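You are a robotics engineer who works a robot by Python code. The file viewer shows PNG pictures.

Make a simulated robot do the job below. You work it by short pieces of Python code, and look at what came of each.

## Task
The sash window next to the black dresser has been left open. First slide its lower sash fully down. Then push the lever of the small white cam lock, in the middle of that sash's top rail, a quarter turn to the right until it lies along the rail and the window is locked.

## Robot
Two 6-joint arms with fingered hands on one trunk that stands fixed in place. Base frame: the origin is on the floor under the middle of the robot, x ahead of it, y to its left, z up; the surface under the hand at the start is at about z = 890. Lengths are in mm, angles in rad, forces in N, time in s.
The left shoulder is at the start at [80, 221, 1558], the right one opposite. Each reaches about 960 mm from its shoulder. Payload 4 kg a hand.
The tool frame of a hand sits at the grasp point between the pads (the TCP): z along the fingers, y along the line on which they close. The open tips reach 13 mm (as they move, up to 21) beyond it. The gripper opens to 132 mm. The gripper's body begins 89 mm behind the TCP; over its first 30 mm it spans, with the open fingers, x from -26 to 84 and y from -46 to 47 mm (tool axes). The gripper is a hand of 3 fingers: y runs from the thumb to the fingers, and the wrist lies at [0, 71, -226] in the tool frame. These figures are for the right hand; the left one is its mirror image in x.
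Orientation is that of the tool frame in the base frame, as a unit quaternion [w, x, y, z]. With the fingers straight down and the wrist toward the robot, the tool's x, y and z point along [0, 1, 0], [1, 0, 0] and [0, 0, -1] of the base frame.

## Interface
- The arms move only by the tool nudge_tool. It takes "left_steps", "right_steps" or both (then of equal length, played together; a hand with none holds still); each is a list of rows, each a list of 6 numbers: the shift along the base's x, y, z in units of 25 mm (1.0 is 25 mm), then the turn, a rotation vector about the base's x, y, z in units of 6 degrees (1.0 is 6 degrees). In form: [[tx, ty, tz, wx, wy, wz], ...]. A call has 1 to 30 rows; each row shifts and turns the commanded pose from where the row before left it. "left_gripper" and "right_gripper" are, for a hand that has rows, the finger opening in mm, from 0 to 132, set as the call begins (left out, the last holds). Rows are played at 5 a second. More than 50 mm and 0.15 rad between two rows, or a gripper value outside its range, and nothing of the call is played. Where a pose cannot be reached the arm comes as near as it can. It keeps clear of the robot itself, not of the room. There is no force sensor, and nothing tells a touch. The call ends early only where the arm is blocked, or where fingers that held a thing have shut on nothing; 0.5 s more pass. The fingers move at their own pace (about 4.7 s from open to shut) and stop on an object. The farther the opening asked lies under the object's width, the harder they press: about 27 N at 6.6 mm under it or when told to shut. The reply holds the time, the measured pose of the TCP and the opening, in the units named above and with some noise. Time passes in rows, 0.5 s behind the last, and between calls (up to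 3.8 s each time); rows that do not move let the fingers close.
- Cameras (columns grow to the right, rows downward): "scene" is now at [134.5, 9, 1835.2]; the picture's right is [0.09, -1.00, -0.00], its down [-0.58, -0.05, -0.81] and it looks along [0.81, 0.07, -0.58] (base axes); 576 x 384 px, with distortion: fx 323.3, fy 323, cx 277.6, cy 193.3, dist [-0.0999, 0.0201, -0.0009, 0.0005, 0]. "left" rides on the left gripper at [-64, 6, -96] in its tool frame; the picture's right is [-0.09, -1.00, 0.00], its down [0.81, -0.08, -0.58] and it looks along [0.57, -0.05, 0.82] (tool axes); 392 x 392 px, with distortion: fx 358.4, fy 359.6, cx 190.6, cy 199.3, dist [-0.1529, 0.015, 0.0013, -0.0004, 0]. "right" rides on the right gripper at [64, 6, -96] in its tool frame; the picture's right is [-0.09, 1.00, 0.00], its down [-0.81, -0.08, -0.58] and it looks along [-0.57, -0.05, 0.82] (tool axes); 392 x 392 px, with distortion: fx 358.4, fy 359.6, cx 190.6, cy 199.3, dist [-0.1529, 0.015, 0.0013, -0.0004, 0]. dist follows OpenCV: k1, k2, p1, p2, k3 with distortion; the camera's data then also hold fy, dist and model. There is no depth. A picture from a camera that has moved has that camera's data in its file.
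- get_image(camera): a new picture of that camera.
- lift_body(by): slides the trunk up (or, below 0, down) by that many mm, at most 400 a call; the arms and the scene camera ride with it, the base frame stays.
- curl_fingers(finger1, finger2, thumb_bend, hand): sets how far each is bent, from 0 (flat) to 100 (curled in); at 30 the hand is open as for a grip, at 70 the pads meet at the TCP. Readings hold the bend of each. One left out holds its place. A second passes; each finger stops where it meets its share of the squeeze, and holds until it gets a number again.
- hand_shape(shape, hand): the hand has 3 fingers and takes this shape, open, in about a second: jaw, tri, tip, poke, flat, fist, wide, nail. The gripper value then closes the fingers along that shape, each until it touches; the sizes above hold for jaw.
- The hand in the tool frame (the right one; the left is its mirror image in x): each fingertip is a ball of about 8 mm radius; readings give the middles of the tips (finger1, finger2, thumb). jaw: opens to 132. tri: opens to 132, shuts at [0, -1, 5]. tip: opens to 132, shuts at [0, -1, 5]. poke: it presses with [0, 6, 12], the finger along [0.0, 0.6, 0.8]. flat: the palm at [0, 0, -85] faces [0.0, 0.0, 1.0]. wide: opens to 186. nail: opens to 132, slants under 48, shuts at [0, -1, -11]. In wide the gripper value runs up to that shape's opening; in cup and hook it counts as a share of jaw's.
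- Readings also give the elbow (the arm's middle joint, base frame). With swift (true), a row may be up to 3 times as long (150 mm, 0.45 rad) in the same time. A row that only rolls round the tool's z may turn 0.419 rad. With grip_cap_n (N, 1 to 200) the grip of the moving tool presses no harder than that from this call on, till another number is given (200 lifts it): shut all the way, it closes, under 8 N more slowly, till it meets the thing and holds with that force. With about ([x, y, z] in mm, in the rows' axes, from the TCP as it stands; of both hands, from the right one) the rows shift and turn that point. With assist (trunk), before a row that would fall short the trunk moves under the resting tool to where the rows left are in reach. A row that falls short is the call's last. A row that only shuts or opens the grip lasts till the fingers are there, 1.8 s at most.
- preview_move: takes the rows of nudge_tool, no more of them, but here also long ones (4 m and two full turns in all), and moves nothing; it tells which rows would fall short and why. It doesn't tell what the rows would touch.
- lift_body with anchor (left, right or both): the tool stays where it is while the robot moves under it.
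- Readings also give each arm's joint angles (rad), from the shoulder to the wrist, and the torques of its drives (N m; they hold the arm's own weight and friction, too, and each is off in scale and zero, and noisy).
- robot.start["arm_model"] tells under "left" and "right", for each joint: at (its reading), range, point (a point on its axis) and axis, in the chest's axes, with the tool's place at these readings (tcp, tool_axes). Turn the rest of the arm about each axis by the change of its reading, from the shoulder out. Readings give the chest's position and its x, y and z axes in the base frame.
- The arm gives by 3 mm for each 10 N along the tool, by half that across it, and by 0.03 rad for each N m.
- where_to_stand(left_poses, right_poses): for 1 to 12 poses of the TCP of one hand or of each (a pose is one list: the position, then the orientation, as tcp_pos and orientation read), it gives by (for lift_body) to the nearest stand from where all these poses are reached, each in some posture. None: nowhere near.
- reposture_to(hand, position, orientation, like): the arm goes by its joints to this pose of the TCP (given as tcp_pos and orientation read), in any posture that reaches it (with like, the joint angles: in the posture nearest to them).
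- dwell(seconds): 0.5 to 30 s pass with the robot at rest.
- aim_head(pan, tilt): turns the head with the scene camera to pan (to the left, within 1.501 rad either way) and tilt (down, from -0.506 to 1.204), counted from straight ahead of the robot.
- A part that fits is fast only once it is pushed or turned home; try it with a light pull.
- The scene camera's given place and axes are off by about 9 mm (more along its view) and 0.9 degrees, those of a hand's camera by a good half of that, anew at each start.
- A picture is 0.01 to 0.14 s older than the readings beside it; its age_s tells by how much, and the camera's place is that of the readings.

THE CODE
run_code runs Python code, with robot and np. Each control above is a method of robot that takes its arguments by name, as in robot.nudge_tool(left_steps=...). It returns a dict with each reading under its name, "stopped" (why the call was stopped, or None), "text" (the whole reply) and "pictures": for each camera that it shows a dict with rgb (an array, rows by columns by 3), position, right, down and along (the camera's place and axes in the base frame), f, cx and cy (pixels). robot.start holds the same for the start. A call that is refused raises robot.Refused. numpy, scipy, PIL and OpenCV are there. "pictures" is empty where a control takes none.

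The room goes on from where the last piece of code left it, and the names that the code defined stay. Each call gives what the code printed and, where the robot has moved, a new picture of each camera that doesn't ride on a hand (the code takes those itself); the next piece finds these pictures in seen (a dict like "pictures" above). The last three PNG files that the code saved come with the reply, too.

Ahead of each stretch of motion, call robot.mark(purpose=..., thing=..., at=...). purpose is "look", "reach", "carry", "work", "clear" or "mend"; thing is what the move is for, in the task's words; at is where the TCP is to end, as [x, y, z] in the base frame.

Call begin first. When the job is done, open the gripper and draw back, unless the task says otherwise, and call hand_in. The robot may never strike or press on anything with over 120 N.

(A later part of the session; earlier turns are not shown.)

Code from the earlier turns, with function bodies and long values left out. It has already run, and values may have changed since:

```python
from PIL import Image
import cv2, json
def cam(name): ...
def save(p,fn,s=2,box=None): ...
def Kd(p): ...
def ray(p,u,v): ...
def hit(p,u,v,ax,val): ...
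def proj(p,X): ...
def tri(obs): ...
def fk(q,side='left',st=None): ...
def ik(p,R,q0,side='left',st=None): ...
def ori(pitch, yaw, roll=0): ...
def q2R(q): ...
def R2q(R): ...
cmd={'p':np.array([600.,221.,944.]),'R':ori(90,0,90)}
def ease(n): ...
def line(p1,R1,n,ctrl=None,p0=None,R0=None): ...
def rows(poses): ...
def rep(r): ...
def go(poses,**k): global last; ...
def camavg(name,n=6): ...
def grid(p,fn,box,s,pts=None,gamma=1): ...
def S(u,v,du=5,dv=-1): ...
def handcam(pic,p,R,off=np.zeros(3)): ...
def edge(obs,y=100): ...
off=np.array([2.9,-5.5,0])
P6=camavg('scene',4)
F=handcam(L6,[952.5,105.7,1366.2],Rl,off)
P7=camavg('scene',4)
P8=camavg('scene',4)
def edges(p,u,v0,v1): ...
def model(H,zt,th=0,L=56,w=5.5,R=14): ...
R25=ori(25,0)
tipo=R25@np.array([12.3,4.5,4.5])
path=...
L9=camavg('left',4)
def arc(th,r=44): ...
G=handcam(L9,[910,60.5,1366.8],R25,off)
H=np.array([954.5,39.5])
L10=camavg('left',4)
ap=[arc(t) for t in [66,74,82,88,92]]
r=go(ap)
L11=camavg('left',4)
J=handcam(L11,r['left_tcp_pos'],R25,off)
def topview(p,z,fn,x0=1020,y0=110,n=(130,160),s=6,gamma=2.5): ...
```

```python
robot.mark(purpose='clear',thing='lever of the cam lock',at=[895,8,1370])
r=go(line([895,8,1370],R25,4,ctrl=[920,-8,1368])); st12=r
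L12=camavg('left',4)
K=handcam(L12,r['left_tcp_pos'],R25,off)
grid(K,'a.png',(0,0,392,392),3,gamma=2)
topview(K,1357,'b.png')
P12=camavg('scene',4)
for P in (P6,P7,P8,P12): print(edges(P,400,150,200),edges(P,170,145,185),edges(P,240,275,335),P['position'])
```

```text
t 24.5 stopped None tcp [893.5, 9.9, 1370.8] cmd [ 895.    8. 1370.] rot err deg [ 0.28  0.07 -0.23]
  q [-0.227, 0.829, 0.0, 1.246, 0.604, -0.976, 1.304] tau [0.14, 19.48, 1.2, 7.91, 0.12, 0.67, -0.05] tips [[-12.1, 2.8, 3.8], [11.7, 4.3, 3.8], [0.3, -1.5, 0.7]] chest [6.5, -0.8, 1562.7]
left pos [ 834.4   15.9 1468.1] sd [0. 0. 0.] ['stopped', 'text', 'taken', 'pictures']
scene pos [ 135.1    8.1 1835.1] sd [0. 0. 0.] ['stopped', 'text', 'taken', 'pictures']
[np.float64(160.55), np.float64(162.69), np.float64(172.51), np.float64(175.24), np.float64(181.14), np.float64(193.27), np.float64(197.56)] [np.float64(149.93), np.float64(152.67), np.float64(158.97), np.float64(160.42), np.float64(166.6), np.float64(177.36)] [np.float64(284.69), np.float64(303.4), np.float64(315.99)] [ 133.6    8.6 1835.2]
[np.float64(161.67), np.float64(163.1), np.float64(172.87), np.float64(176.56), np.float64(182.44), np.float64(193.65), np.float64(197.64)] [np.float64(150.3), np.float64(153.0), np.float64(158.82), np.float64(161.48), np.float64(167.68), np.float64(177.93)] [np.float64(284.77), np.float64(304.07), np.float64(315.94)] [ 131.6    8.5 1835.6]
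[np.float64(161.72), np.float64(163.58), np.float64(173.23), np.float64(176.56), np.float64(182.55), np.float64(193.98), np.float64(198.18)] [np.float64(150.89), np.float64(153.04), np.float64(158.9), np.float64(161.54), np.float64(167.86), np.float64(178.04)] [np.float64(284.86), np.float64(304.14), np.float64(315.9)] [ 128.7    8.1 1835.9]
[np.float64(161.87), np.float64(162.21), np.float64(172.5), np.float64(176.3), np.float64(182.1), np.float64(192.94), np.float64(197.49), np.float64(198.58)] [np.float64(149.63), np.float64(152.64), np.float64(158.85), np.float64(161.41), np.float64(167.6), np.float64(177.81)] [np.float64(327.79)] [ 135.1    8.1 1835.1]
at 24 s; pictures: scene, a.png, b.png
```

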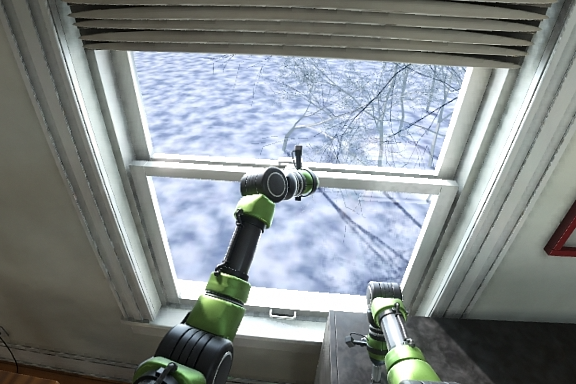

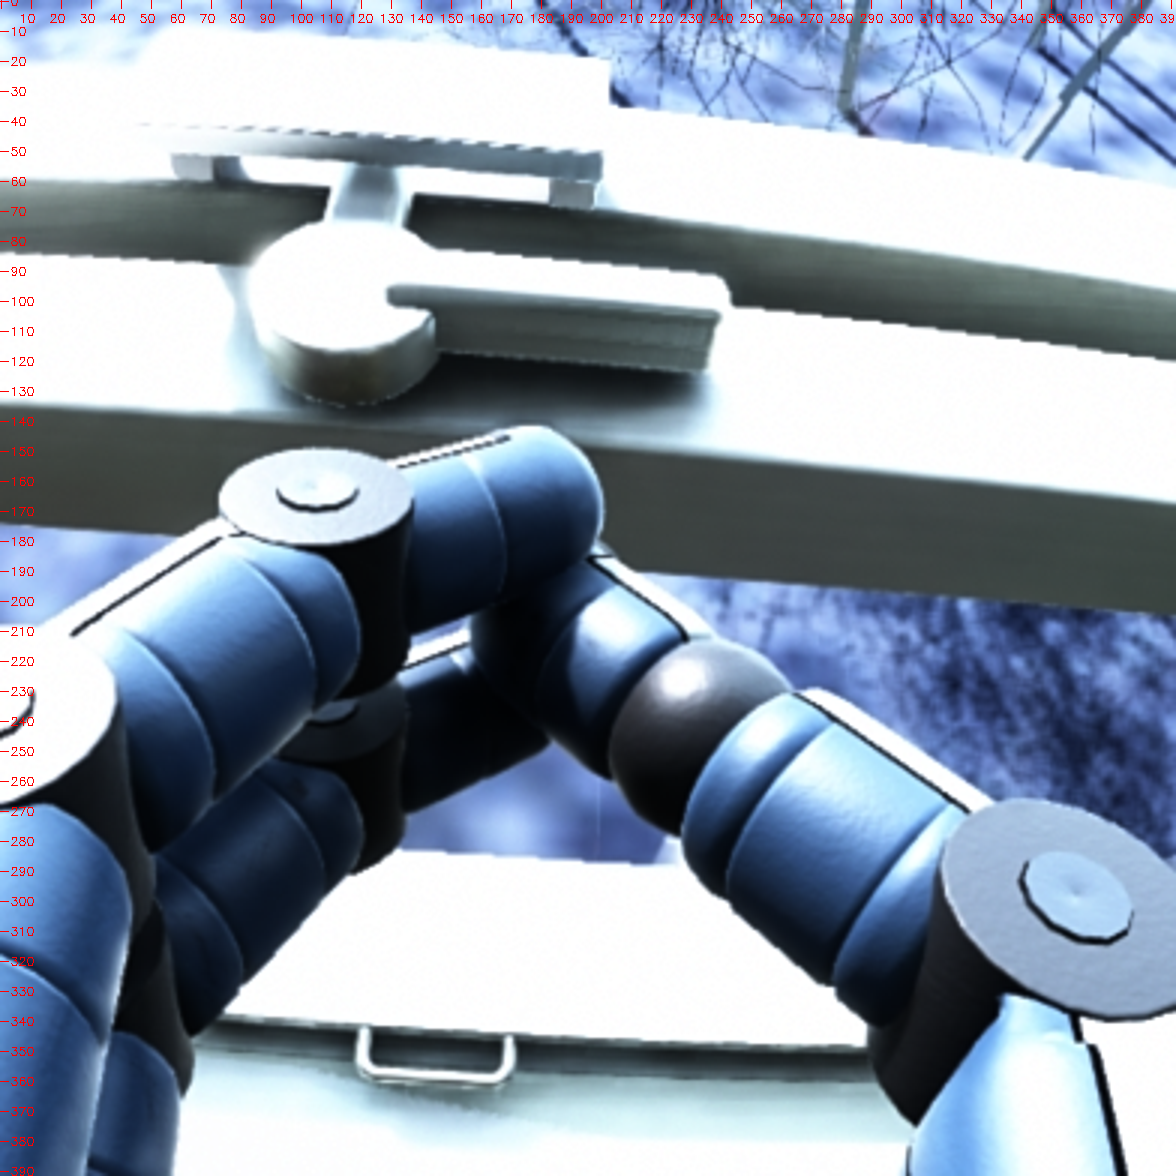

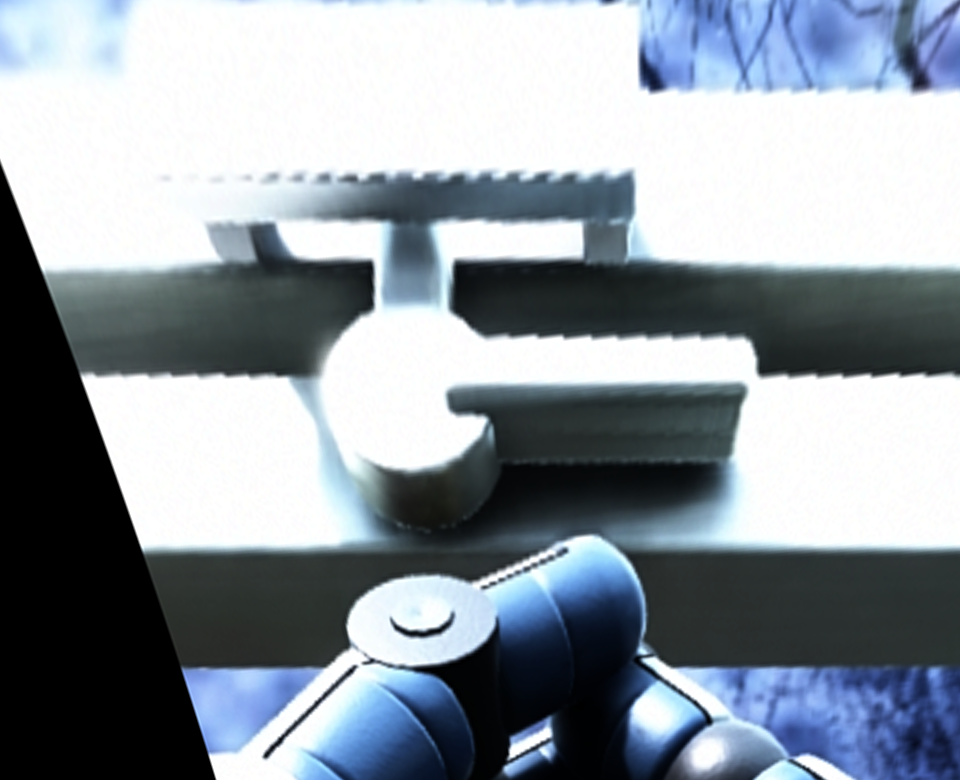

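```python
path=line([740,190,1270],R25,20,ctrl=[800,60,1355])
pv=robot.preview_move(left_steps=rows(path))['text'];print(pv)
if pv.startswith('every'):
    robot.mark(purpose='clear',thing='window',at=[740,190,1270])
    r=go(path,left_gripper=132); print(r['left_gripper_width'],r['right_tcp_pos'])
    P13=camavg('scene',4)
    print(edges(P13,400,150,200),edges(P13,170,145,185))
    save(P13,'a.png',2.5);grid(P13,'b.png',(250,140,340,200),10,gamma=2)
```

```text
every row is in reach
left fingertips at the last pose, as now bent (base frame): [[747.0, 193.0, 1280.0], [737.0, 194.0, 1258.0], [740.0, 189.0, 1270.0]]
t 29.7 stopped None tcp [737.6, 188.4, 1270.7] cmd [ 740.  190. 1270.] rot err deg [ 0.32  0.07 -0.07]
  q [0.087, 0.291, 0.0, 1.857, 0.846, -1.208, 1.131] tau [-0.86, 12.03, 1.05, 8.19, 0.29, 0.64, -0.18] tips [[-11.8, 73.9, 3.9], [11.9, 74.1, 5.1], [-0.4, -75.2, 3.9]] chest [5.3, 0.4, 1562.6]
130.9 [598.9, -221.5, 943.4]
scene pos [ 133.8    9.2 1835.2] sd [0. 0. 0.] ['stopped', 'text', 'taken', 'pictures']
[np.float64(161.42), np.float64(163.12), np.float64(172.58), np.float64(176.38), np.float64(182.18), np.float64(193.87), np.float64(197.04)] [np.float64(149.31), np.float64(153.08), np.float64(158.77), np.float64(161.47), np.float64(167.48), np.float64(177.98)]
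at 30 s; pictures: scene, a.png, b.png
```

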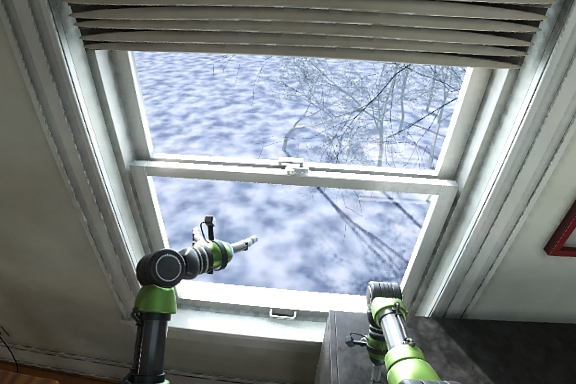

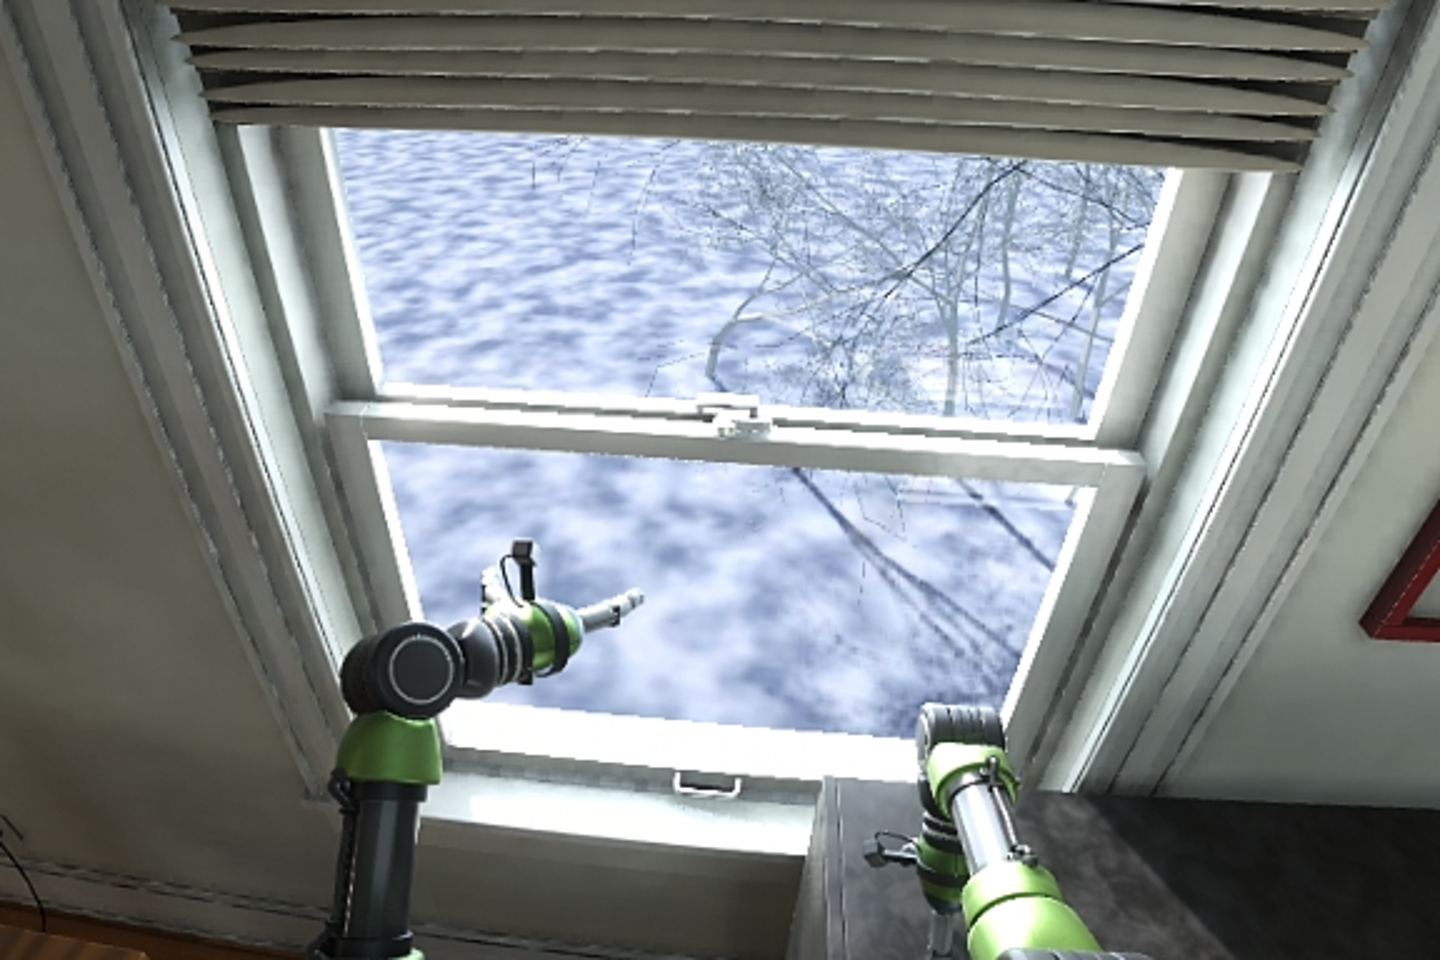

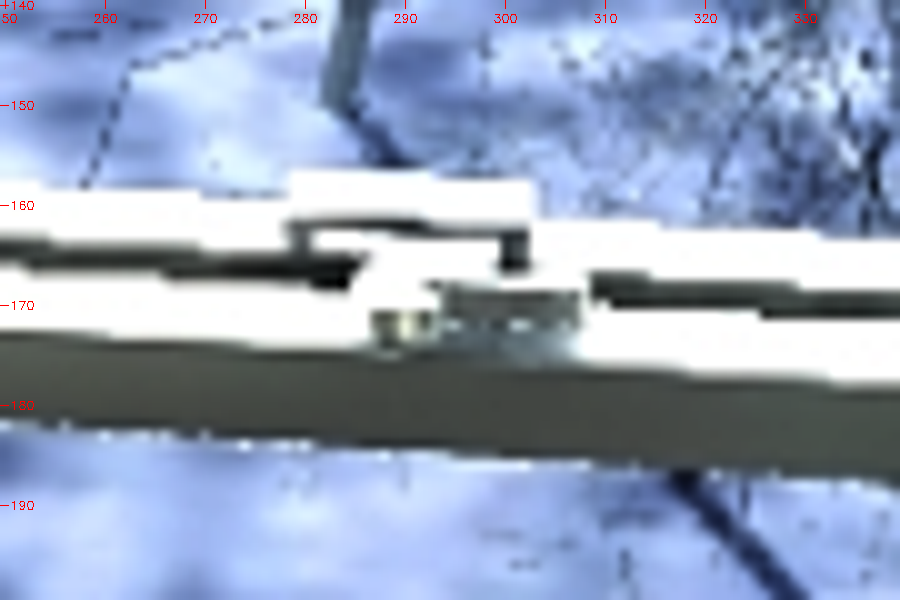

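Request:
hand_in()

```text
Handed in.
```

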